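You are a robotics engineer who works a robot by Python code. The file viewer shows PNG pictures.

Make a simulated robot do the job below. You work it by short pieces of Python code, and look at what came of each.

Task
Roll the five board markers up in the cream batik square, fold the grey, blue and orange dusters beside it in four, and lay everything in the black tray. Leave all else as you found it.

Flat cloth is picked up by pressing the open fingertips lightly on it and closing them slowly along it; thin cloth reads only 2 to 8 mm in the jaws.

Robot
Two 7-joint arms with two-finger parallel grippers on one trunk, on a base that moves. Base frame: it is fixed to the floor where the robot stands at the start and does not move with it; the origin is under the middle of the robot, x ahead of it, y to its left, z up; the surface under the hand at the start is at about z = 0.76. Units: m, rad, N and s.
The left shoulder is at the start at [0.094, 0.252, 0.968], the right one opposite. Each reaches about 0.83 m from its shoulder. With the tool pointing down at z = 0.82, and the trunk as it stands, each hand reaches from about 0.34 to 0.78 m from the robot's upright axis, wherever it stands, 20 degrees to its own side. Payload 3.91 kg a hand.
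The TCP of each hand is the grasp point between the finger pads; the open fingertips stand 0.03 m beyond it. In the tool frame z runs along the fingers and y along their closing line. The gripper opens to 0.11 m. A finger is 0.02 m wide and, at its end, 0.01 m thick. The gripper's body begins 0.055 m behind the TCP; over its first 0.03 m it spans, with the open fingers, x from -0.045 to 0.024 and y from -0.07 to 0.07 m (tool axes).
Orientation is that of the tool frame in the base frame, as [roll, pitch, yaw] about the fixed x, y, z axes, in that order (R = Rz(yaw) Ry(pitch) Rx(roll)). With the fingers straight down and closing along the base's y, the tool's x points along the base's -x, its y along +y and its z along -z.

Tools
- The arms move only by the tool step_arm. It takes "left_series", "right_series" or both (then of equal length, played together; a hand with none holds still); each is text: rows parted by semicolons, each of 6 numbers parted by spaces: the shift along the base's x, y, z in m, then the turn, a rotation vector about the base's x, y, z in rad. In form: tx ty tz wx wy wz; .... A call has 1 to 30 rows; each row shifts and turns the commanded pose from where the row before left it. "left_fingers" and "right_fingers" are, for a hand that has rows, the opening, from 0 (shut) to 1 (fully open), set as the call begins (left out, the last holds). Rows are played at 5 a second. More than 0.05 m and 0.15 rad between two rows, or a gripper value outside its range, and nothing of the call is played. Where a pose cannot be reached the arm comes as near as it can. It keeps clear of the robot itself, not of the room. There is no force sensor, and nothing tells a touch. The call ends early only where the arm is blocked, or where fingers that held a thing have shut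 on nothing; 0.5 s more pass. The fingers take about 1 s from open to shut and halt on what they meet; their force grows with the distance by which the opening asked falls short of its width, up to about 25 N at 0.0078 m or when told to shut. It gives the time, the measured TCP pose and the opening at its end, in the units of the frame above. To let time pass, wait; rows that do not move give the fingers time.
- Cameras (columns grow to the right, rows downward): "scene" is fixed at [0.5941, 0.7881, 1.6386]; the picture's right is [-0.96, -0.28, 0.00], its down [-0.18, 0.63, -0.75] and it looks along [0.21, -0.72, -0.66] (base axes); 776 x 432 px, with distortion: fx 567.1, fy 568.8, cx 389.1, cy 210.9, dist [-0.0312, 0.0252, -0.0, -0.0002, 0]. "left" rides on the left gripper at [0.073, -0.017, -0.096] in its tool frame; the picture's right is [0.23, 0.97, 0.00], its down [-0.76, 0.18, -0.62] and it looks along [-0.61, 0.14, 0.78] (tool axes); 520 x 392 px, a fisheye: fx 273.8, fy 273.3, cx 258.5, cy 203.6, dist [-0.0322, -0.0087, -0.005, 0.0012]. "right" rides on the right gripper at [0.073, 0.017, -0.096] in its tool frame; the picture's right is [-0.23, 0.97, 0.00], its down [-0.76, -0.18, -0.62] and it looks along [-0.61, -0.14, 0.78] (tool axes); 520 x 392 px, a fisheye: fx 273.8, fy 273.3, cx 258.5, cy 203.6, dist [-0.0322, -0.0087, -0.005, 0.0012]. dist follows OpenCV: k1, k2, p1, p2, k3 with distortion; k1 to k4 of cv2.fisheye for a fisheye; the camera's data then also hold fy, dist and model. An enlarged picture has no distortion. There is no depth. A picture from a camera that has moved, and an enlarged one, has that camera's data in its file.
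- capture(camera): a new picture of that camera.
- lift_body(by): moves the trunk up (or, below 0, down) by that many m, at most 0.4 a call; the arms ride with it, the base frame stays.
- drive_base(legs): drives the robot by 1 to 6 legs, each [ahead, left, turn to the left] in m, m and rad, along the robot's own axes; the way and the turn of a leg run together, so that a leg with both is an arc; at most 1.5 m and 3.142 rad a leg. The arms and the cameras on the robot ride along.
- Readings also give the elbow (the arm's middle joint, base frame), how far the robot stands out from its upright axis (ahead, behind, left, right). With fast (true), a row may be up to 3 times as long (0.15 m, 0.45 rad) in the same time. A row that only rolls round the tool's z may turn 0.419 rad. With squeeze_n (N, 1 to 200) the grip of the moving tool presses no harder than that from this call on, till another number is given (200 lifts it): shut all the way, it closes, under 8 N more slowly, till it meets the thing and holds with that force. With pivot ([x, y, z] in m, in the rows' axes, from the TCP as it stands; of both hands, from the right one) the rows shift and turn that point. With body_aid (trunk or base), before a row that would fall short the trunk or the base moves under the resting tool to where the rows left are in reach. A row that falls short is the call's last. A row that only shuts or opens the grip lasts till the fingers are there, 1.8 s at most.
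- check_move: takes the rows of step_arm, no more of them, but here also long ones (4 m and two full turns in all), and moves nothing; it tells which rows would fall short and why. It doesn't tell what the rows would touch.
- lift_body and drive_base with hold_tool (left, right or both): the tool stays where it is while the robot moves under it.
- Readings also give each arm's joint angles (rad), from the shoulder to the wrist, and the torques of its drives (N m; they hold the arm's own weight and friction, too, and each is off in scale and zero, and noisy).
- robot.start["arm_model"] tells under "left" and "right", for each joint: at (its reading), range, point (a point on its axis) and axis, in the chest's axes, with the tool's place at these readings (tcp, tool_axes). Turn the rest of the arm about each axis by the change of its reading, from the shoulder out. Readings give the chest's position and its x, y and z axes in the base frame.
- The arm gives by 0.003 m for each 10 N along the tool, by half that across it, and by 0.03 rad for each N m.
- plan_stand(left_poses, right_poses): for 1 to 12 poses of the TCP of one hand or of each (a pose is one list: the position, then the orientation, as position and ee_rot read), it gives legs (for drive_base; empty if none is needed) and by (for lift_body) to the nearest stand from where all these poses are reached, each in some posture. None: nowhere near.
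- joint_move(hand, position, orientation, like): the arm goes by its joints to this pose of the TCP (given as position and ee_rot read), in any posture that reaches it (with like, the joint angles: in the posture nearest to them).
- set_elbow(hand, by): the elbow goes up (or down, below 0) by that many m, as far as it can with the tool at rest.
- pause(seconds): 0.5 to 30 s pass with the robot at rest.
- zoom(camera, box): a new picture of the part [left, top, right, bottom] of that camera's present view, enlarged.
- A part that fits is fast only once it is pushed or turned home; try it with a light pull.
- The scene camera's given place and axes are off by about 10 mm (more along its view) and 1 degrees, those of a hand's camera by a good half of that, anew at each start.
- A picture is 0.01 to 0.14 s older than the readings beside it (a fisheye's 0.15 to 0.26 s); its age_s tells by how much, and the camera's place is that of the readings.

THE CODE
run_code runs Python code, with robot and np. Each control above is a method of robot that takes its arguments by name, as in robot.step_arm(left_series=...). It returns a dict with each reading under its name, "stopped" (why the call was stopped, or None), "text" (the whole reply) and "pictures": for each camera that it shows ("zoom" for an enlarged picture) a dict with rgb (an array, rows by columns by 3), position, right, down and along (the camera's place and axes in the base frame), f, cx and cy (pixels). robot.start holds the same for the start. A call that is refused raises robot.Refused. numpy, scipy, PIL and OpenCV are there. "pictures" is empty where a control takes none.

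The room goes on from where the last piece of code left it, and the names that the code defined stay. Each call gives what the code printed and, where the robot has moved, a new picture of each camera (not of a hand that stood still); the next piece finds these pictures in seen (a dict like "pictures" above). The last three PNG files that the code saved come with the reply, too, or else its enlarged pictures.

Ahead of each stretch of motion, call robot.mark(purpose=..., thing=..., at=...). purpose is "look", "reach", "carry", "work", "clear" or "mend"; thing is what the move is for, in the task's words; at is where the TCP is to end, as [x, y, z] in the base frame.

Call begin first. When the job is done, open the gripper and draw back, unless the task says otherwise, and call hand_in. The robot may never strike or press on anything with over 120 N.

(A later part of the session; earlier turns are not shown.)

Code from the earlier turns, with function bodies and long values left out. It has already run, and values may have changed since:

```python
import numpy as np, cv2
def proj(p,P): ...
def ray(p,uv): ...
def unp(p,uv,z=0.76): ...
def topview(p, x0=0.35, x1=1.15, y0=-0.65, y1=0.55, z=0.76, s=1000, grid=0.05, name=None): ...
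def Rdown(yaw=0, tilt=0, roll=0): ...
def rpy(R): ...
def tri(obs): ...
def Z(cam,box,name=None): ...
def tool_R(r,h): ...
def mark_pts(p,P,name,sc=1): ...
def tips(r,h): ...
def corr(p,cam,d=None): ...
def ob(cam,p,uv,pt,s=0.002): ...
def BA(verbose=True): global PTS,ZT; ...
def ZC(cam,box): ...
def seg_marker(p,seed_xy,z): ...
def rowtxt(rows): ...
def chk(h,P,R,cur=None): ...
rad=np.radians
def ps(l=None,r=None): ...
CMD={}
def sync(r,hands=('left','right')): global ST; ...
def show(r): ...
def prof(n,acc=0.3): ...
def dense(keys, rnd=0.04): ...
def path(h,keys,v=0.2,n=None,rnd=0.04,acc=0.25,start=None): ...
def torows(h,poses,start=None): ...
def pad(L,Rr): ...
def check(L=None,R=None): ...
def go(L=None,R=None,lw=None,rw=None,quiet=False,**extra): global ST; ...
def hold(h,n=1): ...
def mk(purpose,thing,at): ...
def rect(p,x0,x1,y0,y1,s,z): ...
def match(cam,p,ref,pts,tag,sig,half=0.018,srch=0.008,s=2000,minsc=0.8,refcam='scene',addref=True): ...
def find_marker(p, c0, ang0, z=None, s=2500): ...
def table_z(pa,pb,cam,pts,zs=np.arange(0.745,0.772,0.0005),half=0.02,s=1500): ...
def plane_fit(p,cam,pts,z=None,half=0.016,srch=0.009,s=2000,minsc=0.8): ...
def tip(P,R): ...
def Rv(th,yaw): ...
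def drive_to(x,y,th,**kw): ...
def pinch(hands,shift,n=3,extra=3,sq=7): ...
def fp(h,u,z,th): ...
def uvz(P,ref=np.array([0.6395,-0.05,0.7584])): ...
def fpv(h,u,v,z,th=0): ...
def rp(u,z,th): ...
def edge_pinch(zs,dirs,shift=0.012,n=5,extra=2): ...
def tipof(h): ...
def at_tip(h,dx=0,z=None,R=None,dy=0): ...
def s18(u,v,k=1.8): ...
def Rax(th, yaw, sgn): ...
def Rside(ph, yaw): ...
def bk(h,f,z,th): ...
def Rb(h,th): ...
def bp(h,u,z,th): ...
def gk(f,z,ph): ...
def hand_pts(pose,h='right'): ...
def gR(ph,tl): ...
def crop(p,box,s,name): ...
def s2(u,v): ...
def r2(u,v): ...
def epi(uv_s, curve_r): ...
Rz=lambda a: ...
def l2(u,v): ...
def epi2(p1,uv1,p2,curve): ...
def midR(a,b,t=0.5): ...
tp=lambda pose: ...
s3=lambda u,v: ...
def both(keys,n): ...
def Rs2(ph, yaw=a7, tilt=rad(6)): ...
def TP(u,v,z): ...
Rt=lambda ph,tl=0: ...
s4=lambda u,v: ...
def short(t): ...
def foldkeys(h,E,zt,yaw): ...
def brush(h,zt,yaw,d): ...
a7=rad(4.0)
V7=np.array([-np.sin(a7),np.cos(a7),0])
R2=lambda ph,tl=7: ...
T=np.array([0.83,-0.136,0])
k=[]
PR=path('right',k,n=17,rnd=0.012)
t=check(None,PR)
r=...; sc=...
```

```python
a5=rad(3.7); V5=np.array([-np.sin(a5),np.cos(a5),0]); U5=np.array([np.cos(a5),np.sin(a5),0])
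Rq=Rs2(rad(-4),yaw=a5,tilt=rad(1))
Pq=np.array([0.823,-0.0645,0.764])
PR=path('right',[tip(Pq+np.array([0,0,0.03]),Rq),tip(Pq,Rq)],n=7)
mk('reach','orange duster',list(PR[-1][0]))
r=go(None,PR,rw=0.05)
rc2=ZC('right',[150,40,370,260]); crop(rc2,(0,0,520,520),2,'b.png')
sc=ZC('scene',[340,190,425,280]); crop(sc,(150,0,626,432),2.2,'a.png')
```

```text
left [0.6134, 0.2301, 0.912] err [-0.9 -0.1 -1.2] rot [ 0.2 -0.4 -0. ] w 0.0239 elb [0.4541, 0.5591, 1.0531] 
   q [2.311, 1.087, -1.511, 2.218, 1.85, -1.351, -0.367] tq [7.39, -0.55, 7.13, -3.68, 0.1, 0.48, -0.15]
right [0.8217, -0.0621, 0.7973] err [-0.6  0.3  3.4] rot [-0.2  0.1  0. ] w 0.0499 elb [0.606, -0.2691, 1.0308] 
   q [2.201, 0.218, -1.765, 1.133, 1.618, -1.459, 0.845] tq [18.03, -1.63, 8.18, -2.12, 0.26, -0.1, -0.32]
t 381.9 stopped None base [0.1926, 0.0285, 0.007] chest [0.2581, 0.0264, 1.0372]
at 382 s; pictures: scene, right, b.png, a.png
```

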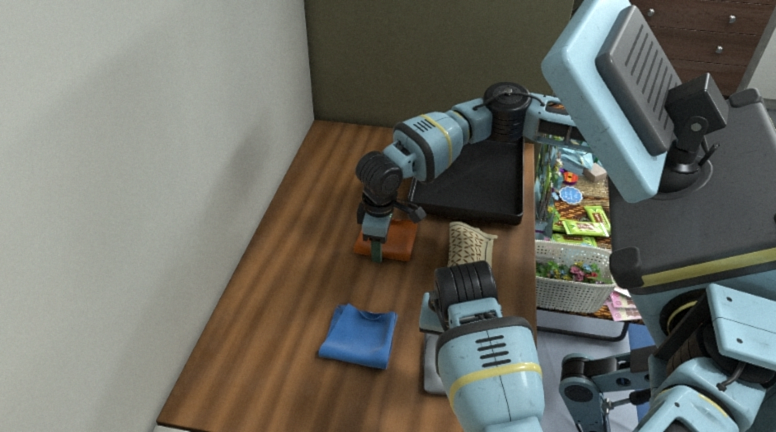

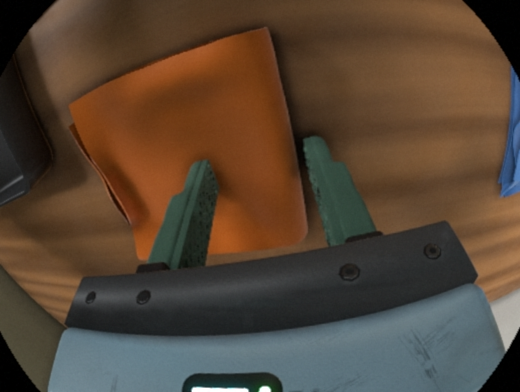

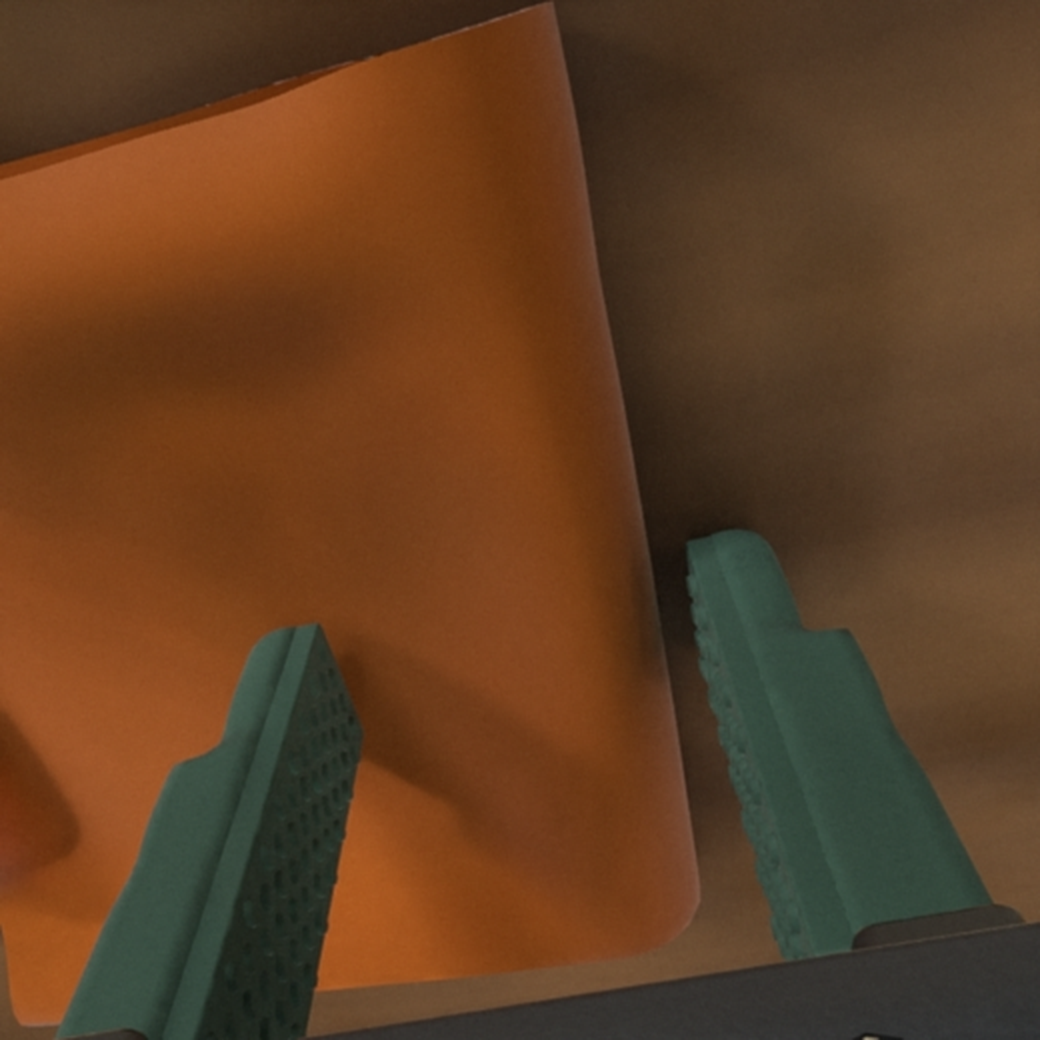

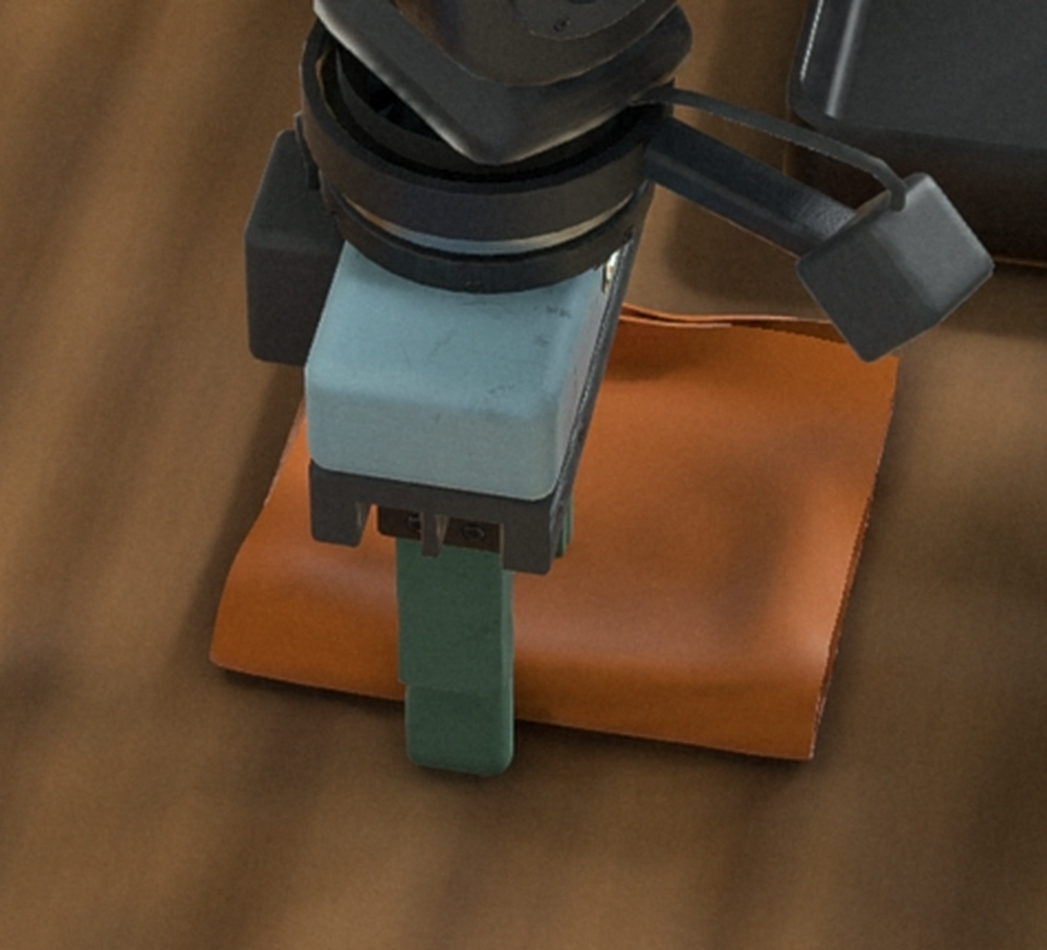

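```python
Rq=Rs2(rad(0),yaw=a5,tilt=rad(1))
Pq=np.array([0.823,-0.0645,0.7635])
r=go(None,path('right',[tip(Pq,Rq)],n=3))
rc2=ZC('right',[150,40,370,260]); crop(rc2,(0,0,520,520),2,'b.png')
sc=ZC('scene',[355,235,400,275]); crop(sc,(150,0,626,432),2.2,'a.png')
```

```text
left [0.6134, 0.2301, 0.9119] err [-0.9 -0.1 -1.3] rot [ 0.2 -0.4 -0. ] w 0.0239 elb [0.4541, 0.5591, 1.0531] 
   q [2.309, 1.087, -1.511, 2.218, 1.85, -1.351, -0.367] tq [7.07, -0.31, 7.23, -3.97, 0.11, 0.52, -0.16]
right [0.822, -0.0637, 0.798] err [-0.5  0.8  4.5] rot [-0.6  0.   0. ] w 0.0499 elb [0.6052, -0.2801, 1.027] 
   q [2.189, 0.255, -1.735, 1.154, 1.634, -1.431, 0.829] tq [16.61, -1.11, 8.32, -1.82, 0.26, 0.37, -0.33]
t 382.7 stopped None base [0.1926, 0.0285, 0.007] chest [0.2581, 0.0265, 1.0372]
at 383 s; pictures: scene, right, b.png, a.png
```

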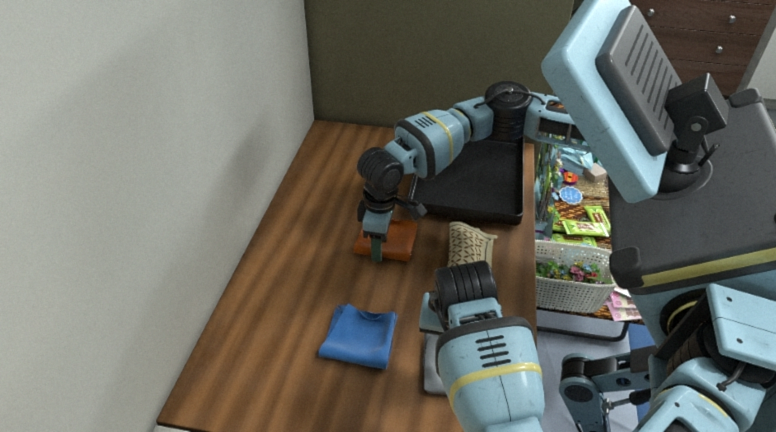

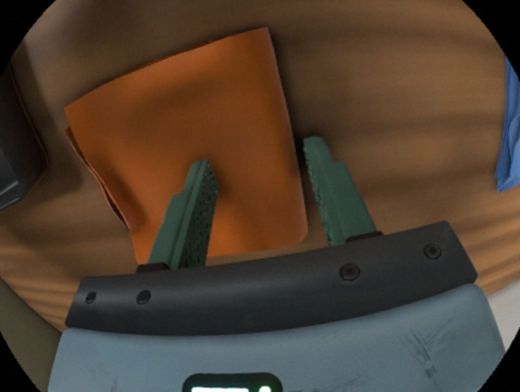

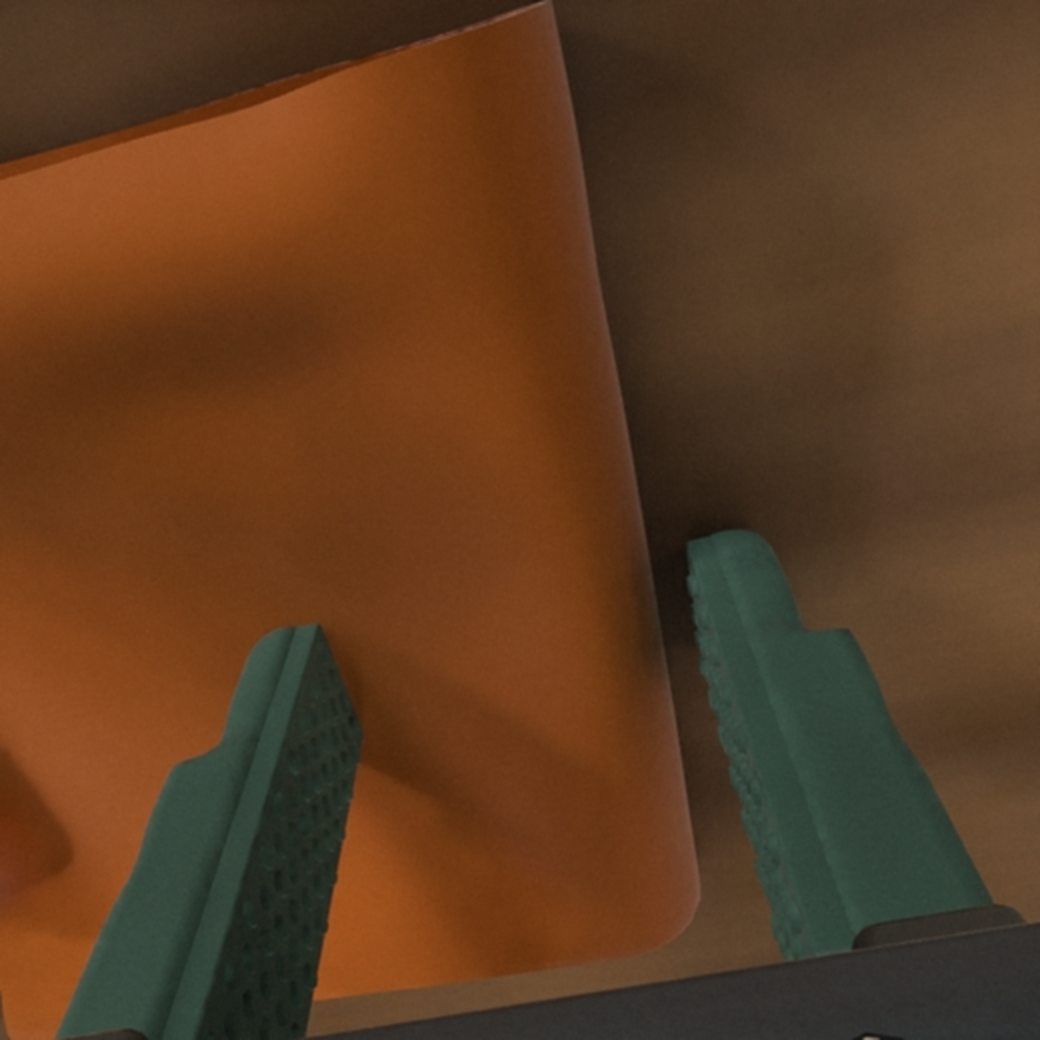

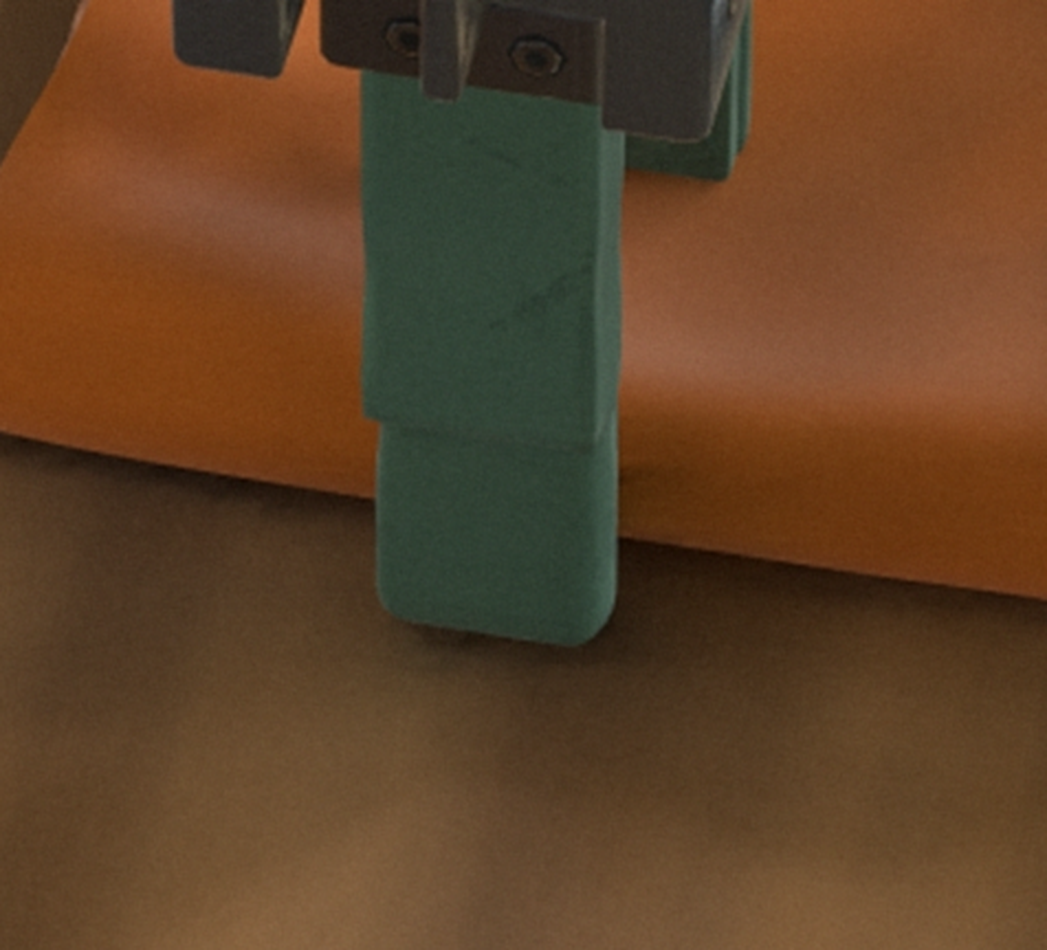

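```python
z0=CMD['right'][0][2]
r=edge_pinch({'right':z0}, -V5, shift=0.016, n=6, extra=2)
rc2=ZC('right',[150,20,370,260]); crop(rc2,(0,0,520,520),2,'b.png')
sc=ZC('scene',[340,190,425,280]); crop(sc,(150,0,626,432),2.2,'a.png')
```

```text
left [0.6131, 0.2299, 0.9122] err [-1.2 -0.3 -1. ] rot [ 0.2 -0.4 -0. ] w 0.0239 elb [0.4541, 0.5591, 1.0531] 
   q [2.311, 1.087, -1.511, 2.218, 1.85, -1.351, -0.367] tq [7.51, 0.09, 7.5, -3.5, 0.16, 0.41, -0.16]
right [0.823, -0.081, 0.7984] err [-0.5 -0.5  4.9] rot [-0.2 -0.2 -0.1] w 0.0205 elb [0.602, -0.2961, 1.027] 
   q [2.187, 0.3, -1.728, 1.183, 1.625, -1.426, 0.819] tq [17.31, -2.14, 8.19, -1.54, 0.29, 0.24, -0.28]
t 384.8 stopped None base [0.1926, 0.0285, 0.007] chest [0.2579, 0.0265, 1.0375]
at 385 s; pictures: scene, right, b.png, a.png
```

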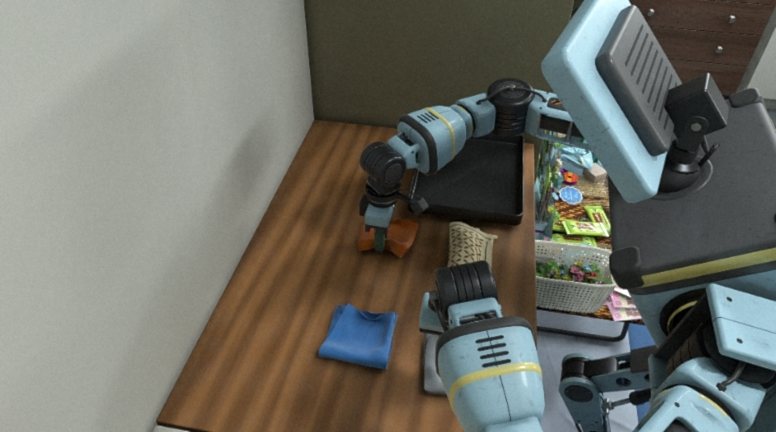

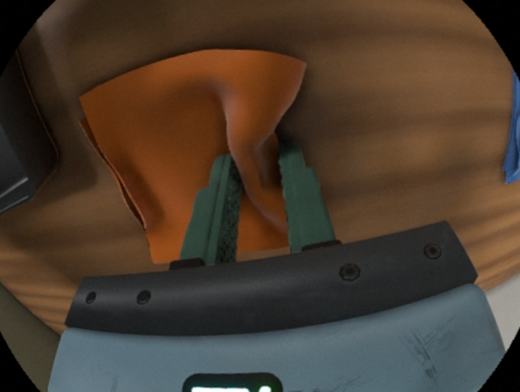

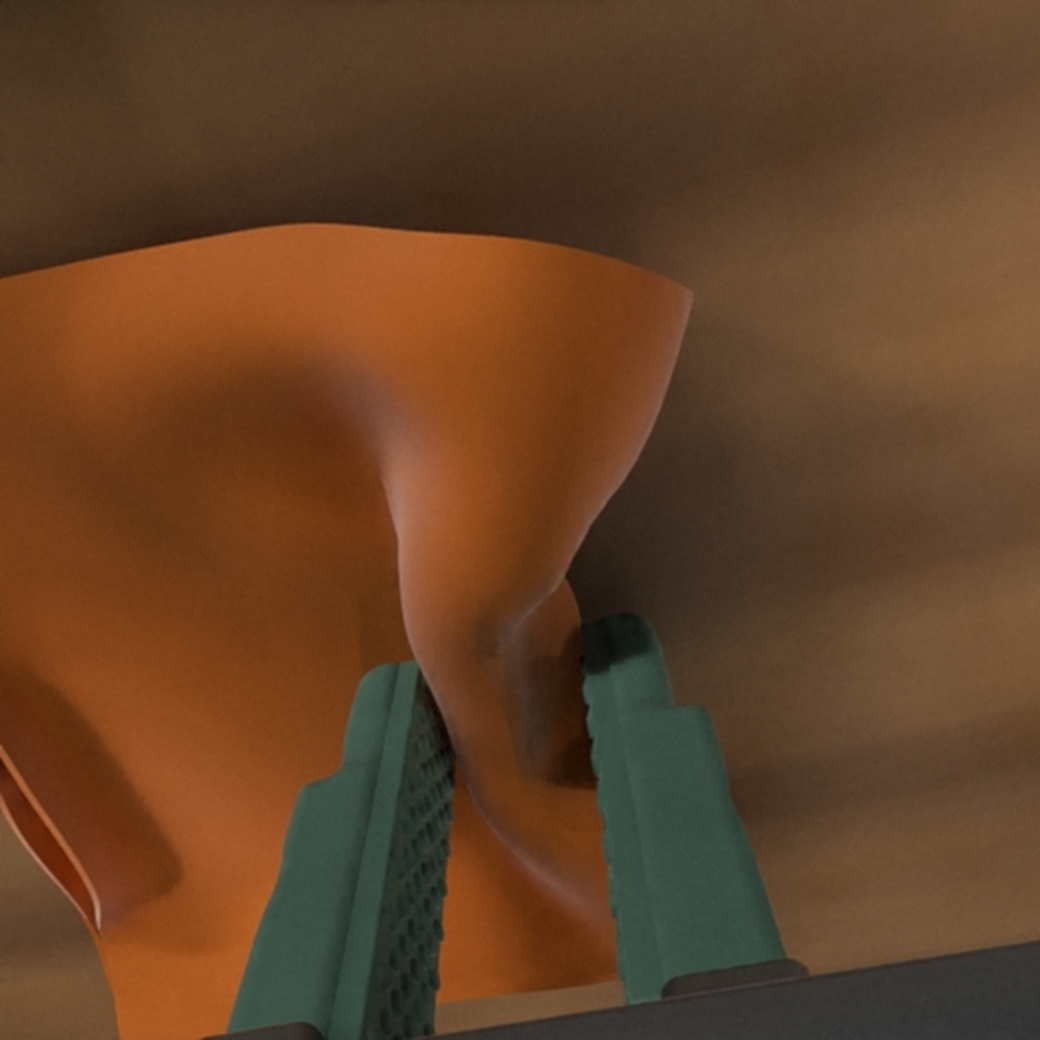

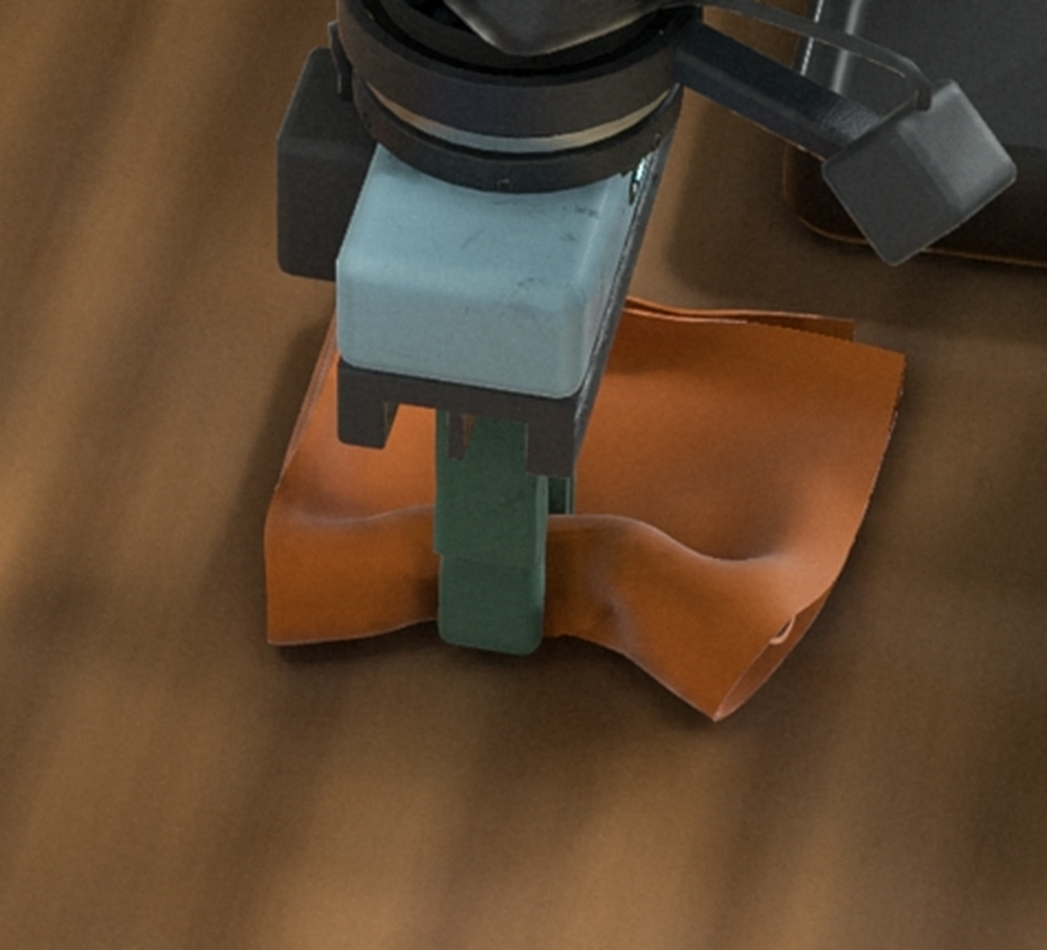

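```python
P,Rc=CMD['right']
r=go(None,[(P-V5*0.0015*(i+1),Rc) for i in range(3)]+[(P-V5*0.0045,Rc)],rw=0.0,squeeze_n=20,quiet=True); print(r['right_width'])
T=tipof('right')
mk('carry','orange duster',[0.73,-0.44,0.80])
PR=path('right',[tip(T+np.array([0,0,0.025])-0.002*V5,Rq), tip(T+np.array([0,0,0.05])-0.008*V5,Rs2(rad(-4),yaw=a5,tilt=rad(1)))],n=5)
r=go(None,PR)
rc2=ZC('right',[130,20,370,260]); crop(rc2,(0,0,520,520),2,'b.png')
sc=ZC('scene',[350,195,420,265]); crop(sc,(150,0,626,432),2.2,'a.png')
lc2=ZC('left',[280,130,440,270]); crop(lc2,(0,0,520,520),2,'c.png')
```

```text
0.0039
left [0.6135, 0.2301, 0.9119] err [-0.8 -0.1 -1.3] rot [ 0.3 -0.4  0.1] w 0.0239 elb [0.4541, 0.5591, 1.0531] 
   q [2.309, 1.087, -1.511, 2.22, 1.848, -1.349, -0.367] tq [7.36, -0.37, 7.79, -3.73, 0.15, 0.42, -0.16]
right [0.8236, -0.0907, 0.8456] err [-0.6  0.2  2.2] rot [ 0.  -0.   0.2] w 0.0039 elb [0.601, -0.294, 1.056] 
   q [2.276, 0.295, -1.733, 1.185, 1.655, -1.527, 0.812] tq [19.08, -1.53, 9.67, -2.52, 0.13, 0.09, -0.32]
t 387.4 stopped None base [0.1926, 0.0285, 0.007] chest [0.2584, 0.0266, 1.0379]
at 387 s; pictures: scene, right, b.png, a.png, c.png
```

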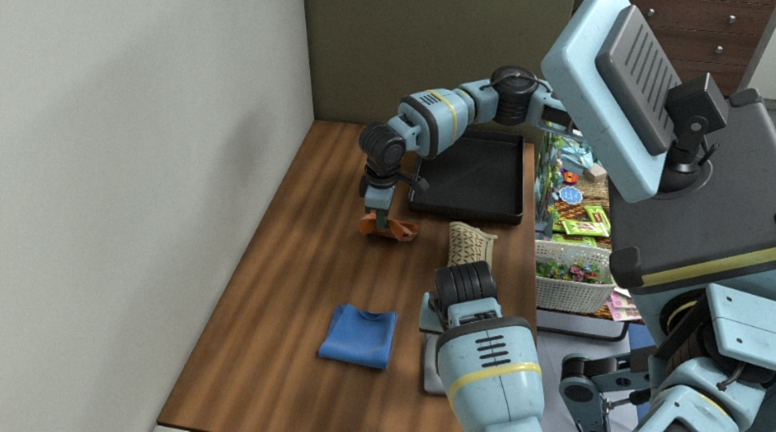

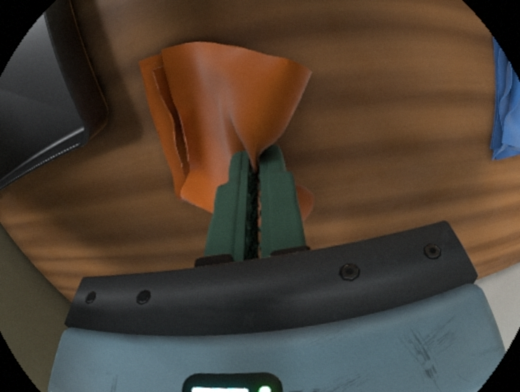

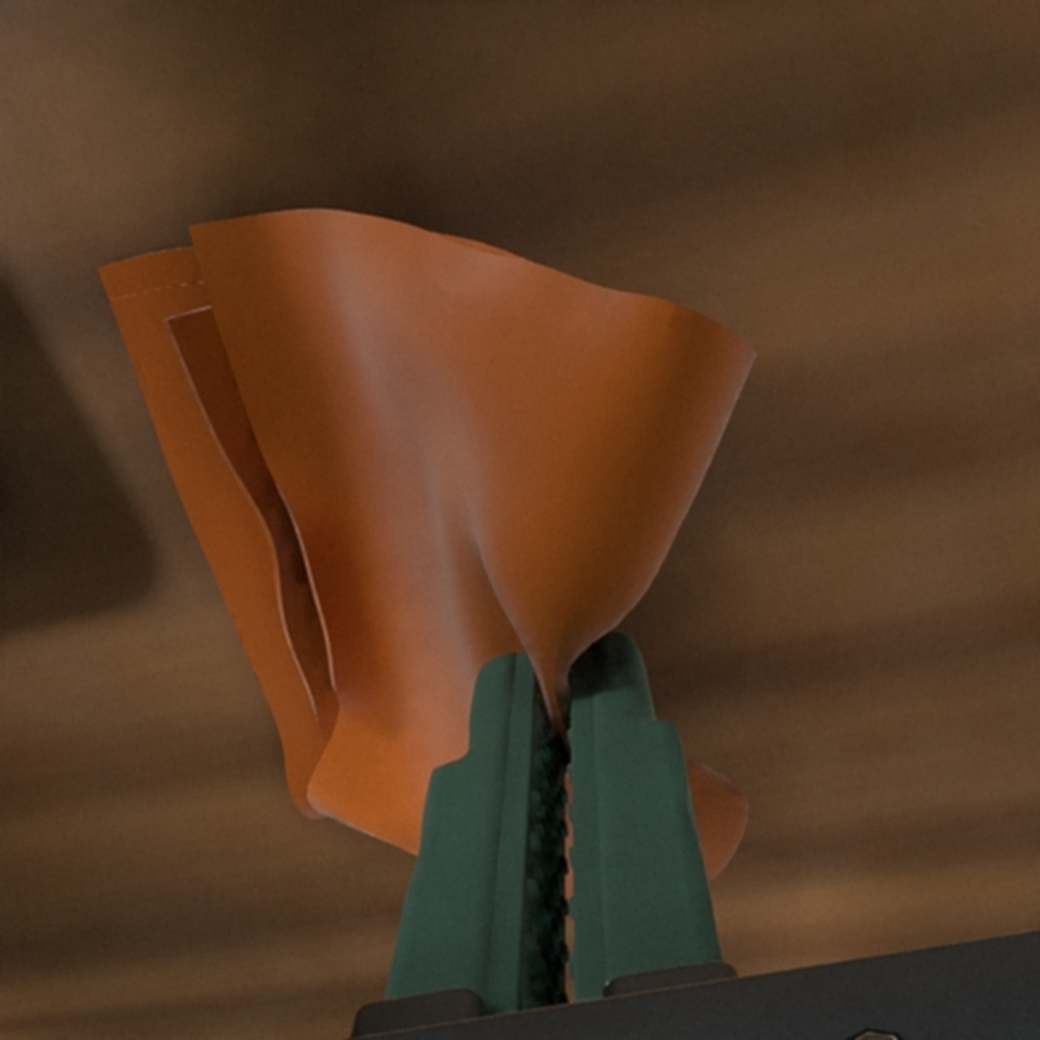

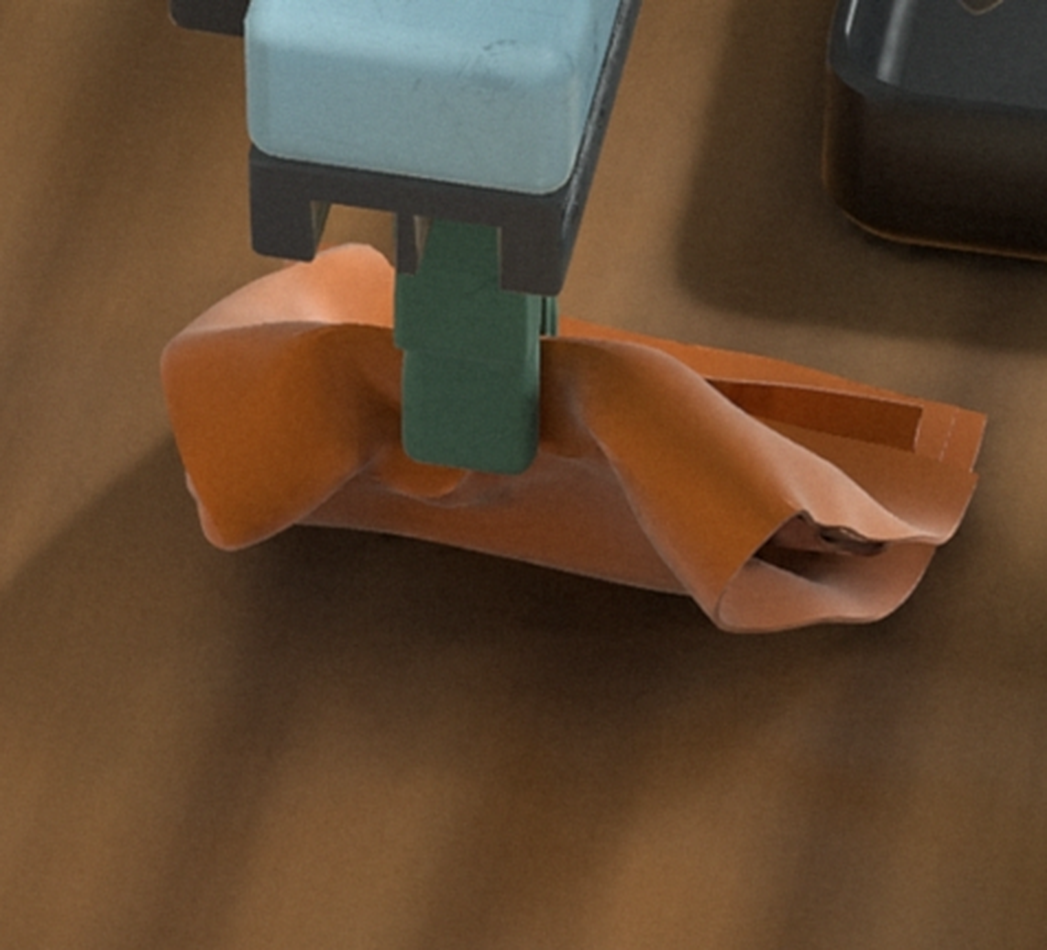

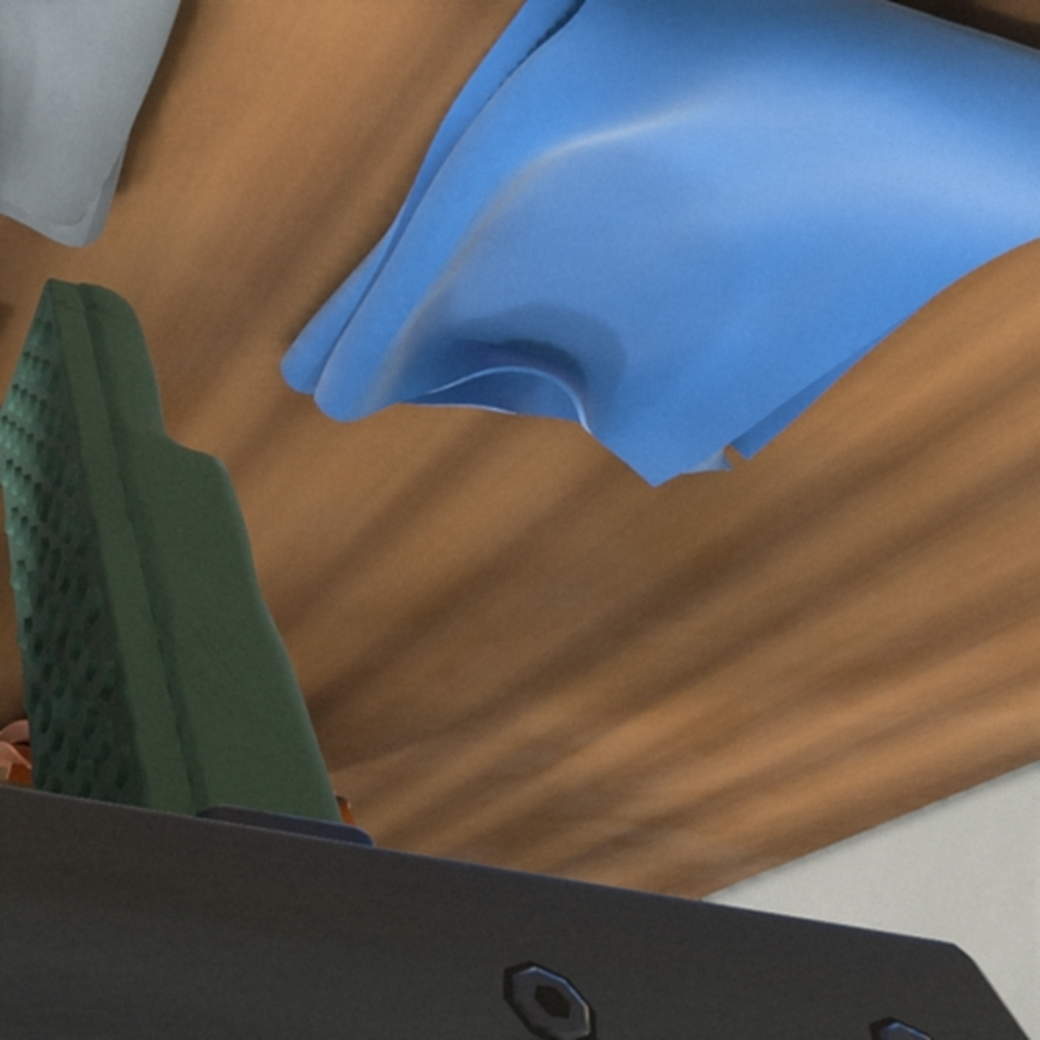

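```python
T=tipof('right')
PR=path('right',[tip(T+np.array([0,0,0.045])-0.02*V5,Rs2(rad(-8),yaw=a5,tilt=rad(1)))],n=5)
r=go(None,PR)
rc2=ZC('right',[130,20,370,260]); crop(rc2,(0,0,520,520),2,'b.png')
sc=ZC('scene',[350,180,430,255]); crop(sc,(150,0,626,432),2.2,'a.png')
```

```text
left [0.6136, 0.2301, 0.9119] err [-0.7 -0.1 -1.3] rot [ 0.3 -0.4  0.1] w 0.0239 elb [0.4541, 0.5591, 1.0531] 
   q [2.309, 1.087, -1.511, 2.22, 1.848, -1.349, -0.367] tq [7.37, -0.34, 7.04, -3.64, 0.07, 0.49, -0.09]
right [0.8243, -0.1079, 0.8901] err [-1.   0.9  1.9] rot [ 0. -0.  0.] w 0.0039 elb [0.5971, -0.296, 1.0799] 
   q [2.347, 0.304, -1.719, 1.18, 1.655, -1.635, 0.794] tq [18.97, -1.36, 9.35, -2.88, 0.09, -0.05, -0.33]
t 388.8 stopped None base [0.1926, 0.0286, 0.007] chest [0.2584, 0.0266, 1.0379]
at 389 s; pictures: scene, right, b.png, a.png
```

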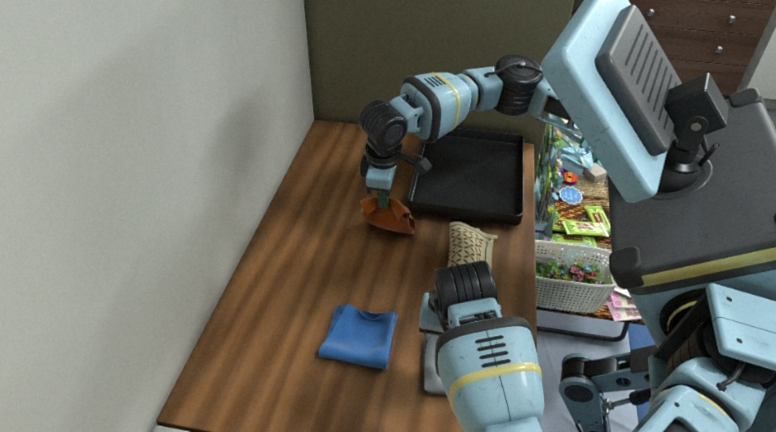

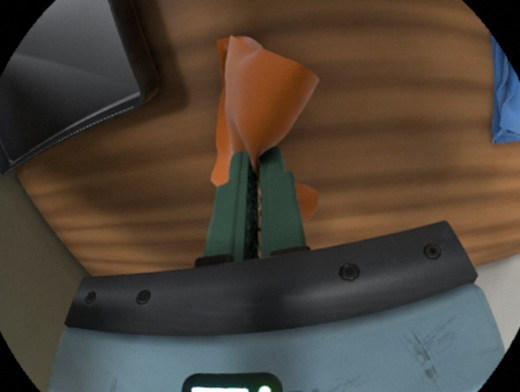

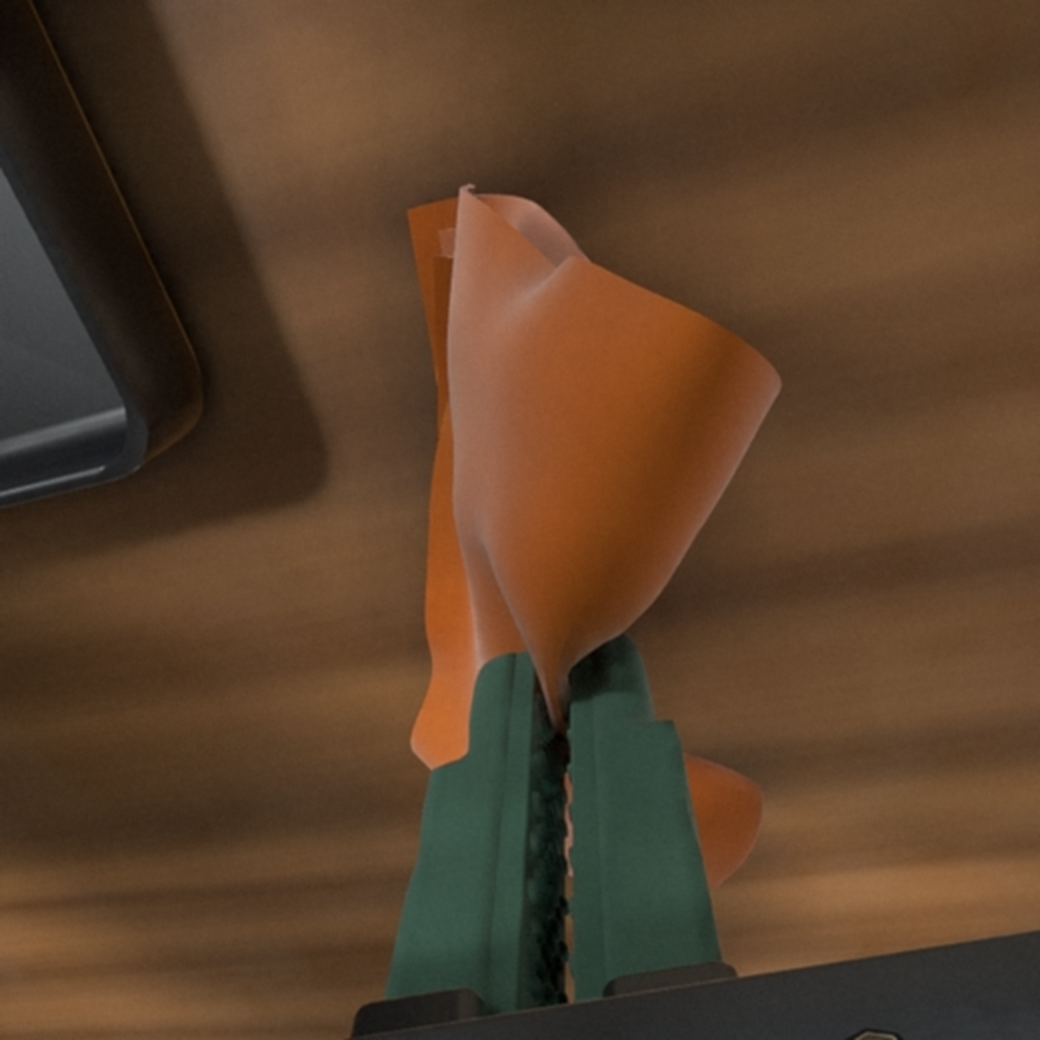

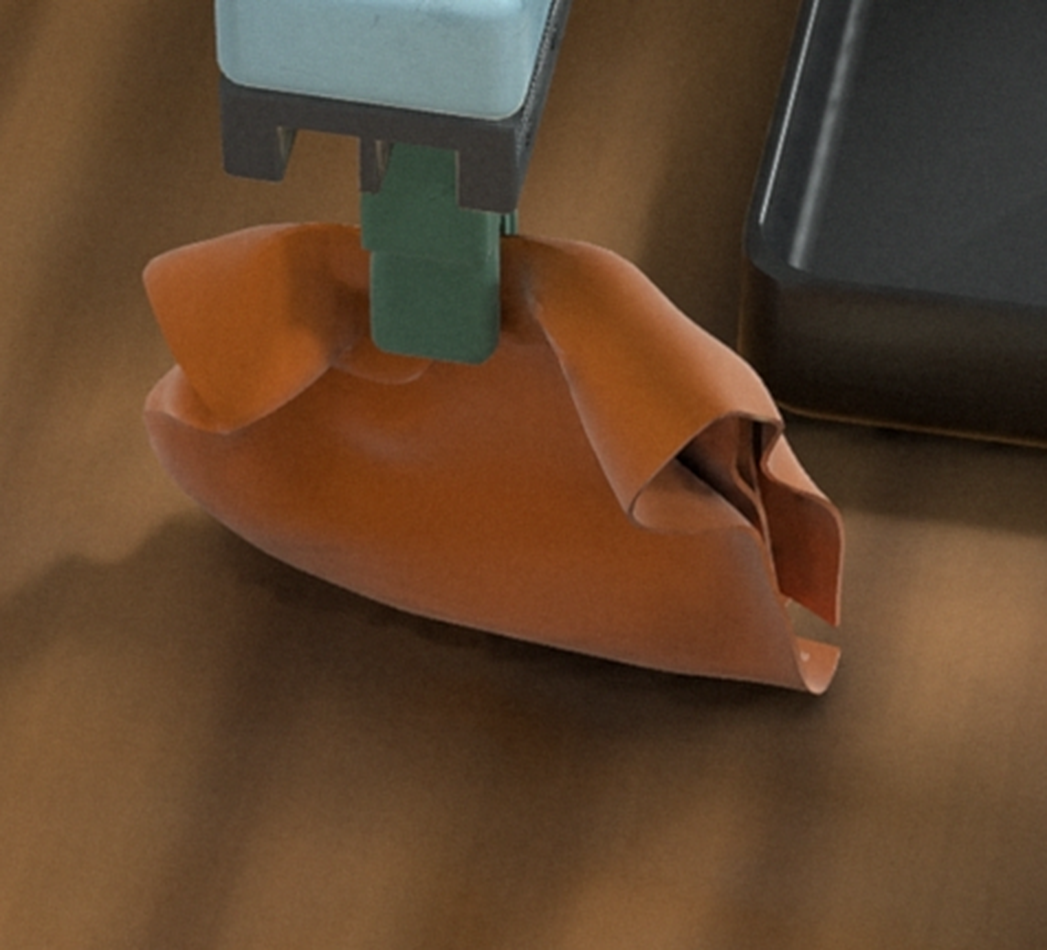

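```python
T=tipof('right')
PR=path('right',[tip(T+np.array([0,0,0.035])-0.005*V5,Rs2(rad(-10),yaw=a5,tilt=rad(1)))],n=4)
r=go(None,PR,quiet=True); print(r['right_width'])
robot.pause(seconds=0.5)
rc2=ZC('right',[150,20,350,220]); crop(rc2,(0,0,520,520),2,'b.png')
sc=ZC('scene',[350,165,430,245]); crop(sc,(150,0,626,432),2.2,'a.png')
```

```text
0.0039
at 391 s; pictures: scene, right, b.png, a.png
```

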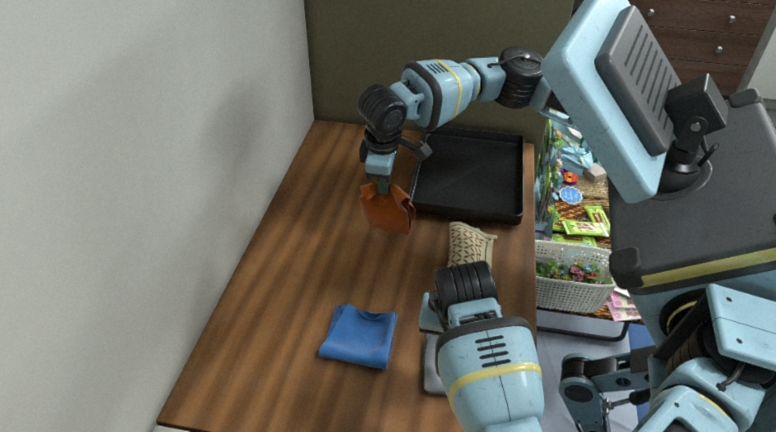

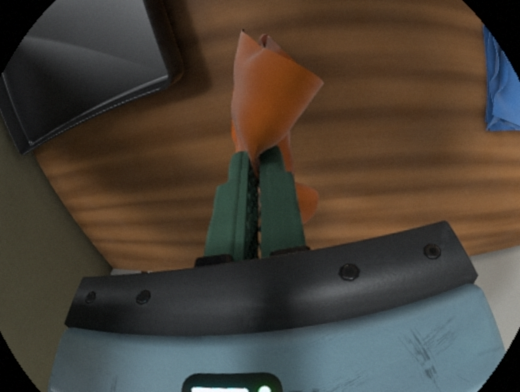

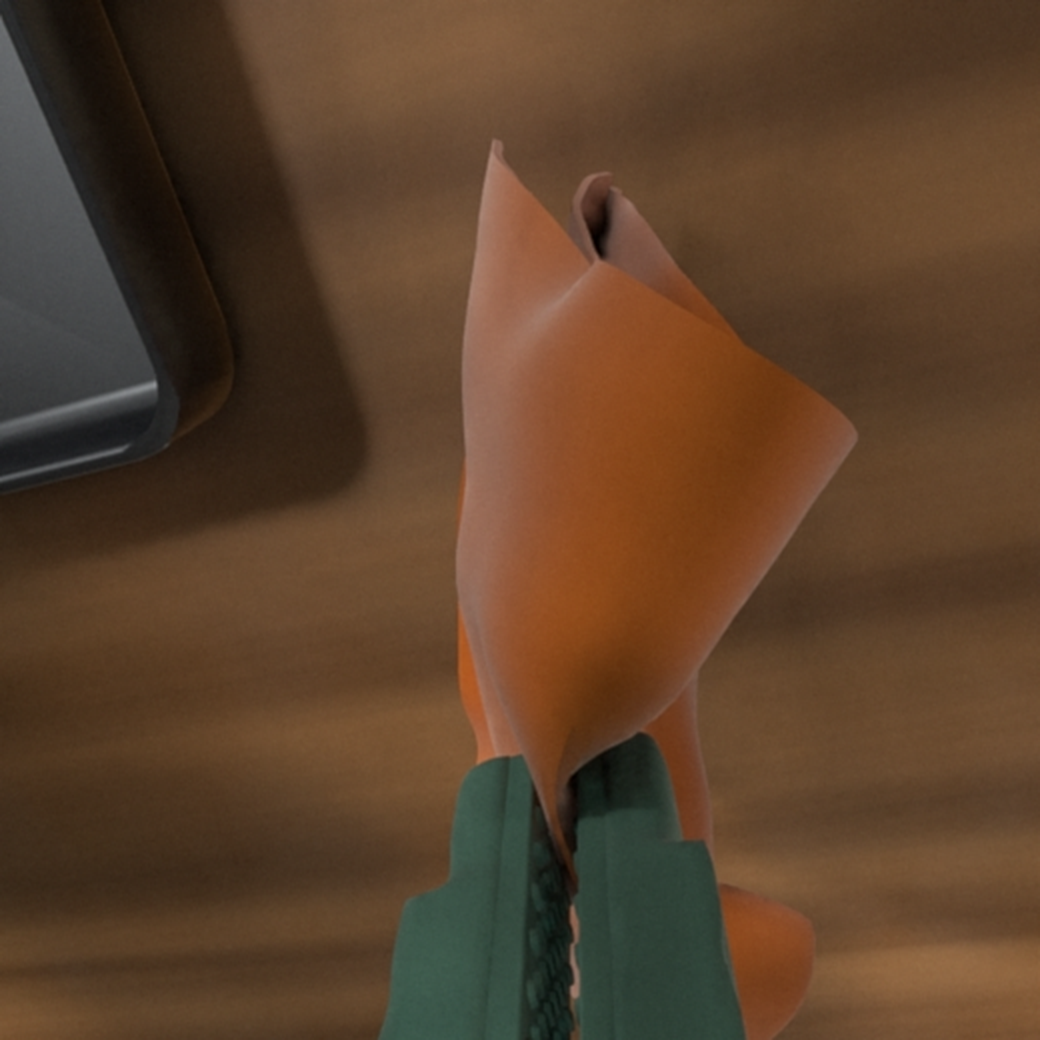

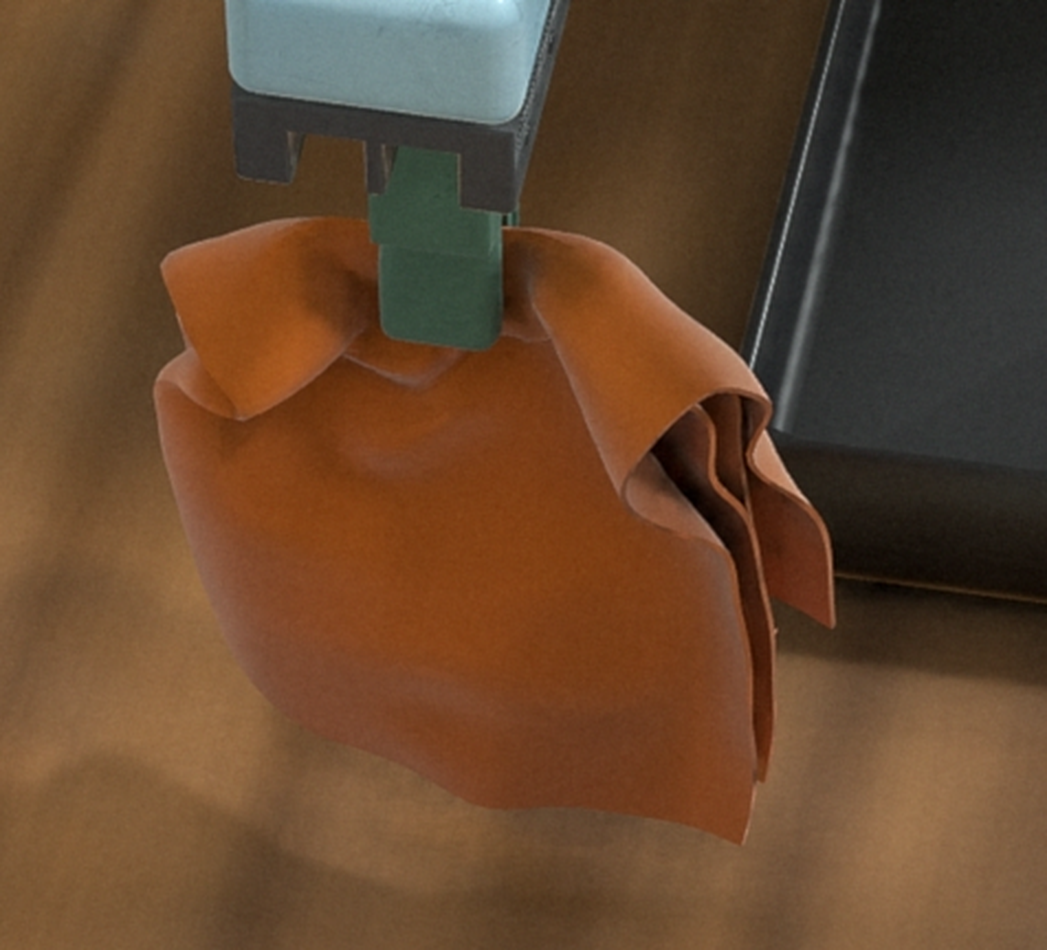

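```python
print('L4',tri([(sc,s3(833,626)),(rc2,r2(497,142))]),'L1',tri([(sc,s3(743,843)),(rc2,r2(615,188))]), tipof('right'))
k=[tip(np.array([0.815,-0.16,0.94]),Rt(-14,1)), tip(TP(0.21,0.08,0.945),Rt(-22)), tip(TP(0.188,0.23,0.925),Rt(-30)), tip(TP(0.186,0.285,0.895),Rt(-34))]
PR=path('right',k,v=0.15)
t=check(None,PR); print(len(PR),short(t))
if 'every row' in t:
    mk('carry','orange duster',list(PR[-1][0]))
    r=go(None,PR)
    robot.pause(seconds=1.0)
    rc=corr(robot.capture(camera='right')['pictures']['right'],'right')
    crop(rc,(100,0,460,300),3,'c.png')
    sc=ZC('scene',[415,95,495,180]); crop(sc,(150,0,626,432),2.2,'a.png')
```

```text
L4 (array([ 0.7601, -0.1308,  0.8166]), [0.001, 0.001]) L1 (array([ 0.7729, -0.1217,  0.7668]), [0.0014, 0.0014]) [ 0.82645248 -0.11788849  0.8935    ]
18 OK
left [0.6136, 0.2302, 0.9119] err [-0.7 -0.  -1.3] rot [ 0.2 -0.4  0.1] w 0.0239 elb [0.4541, 0.559, 1.054] 
   q [2.311, 1.087, -1.517, 2.22, 1.848, -1.347, -0.368] tq [7.12, -0.64, 7.4, -3.7, 0.18, 0.41, -0.21]
right [0.7399, -0.4866, 0.9215] err [0.1 1.1 1.6] rot [-0.2  0.4 -0.2] w 0.0039 elb [0.4499, -0.504, 1.0891] 
   q [2.576, 1.066, -1.976, 1.618, 1.215, -1.766, 0.386] tq [13.52, -5.83, 10.28, -2.88, -0.4, -0.11, -0.38]
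t 394.9 stopped None base [0.1926, 0.0286, 0.007] chest [0.2584, 0.0265, 1.0382]
at 396 s; pictures: scene, right, c.png, a.png
```

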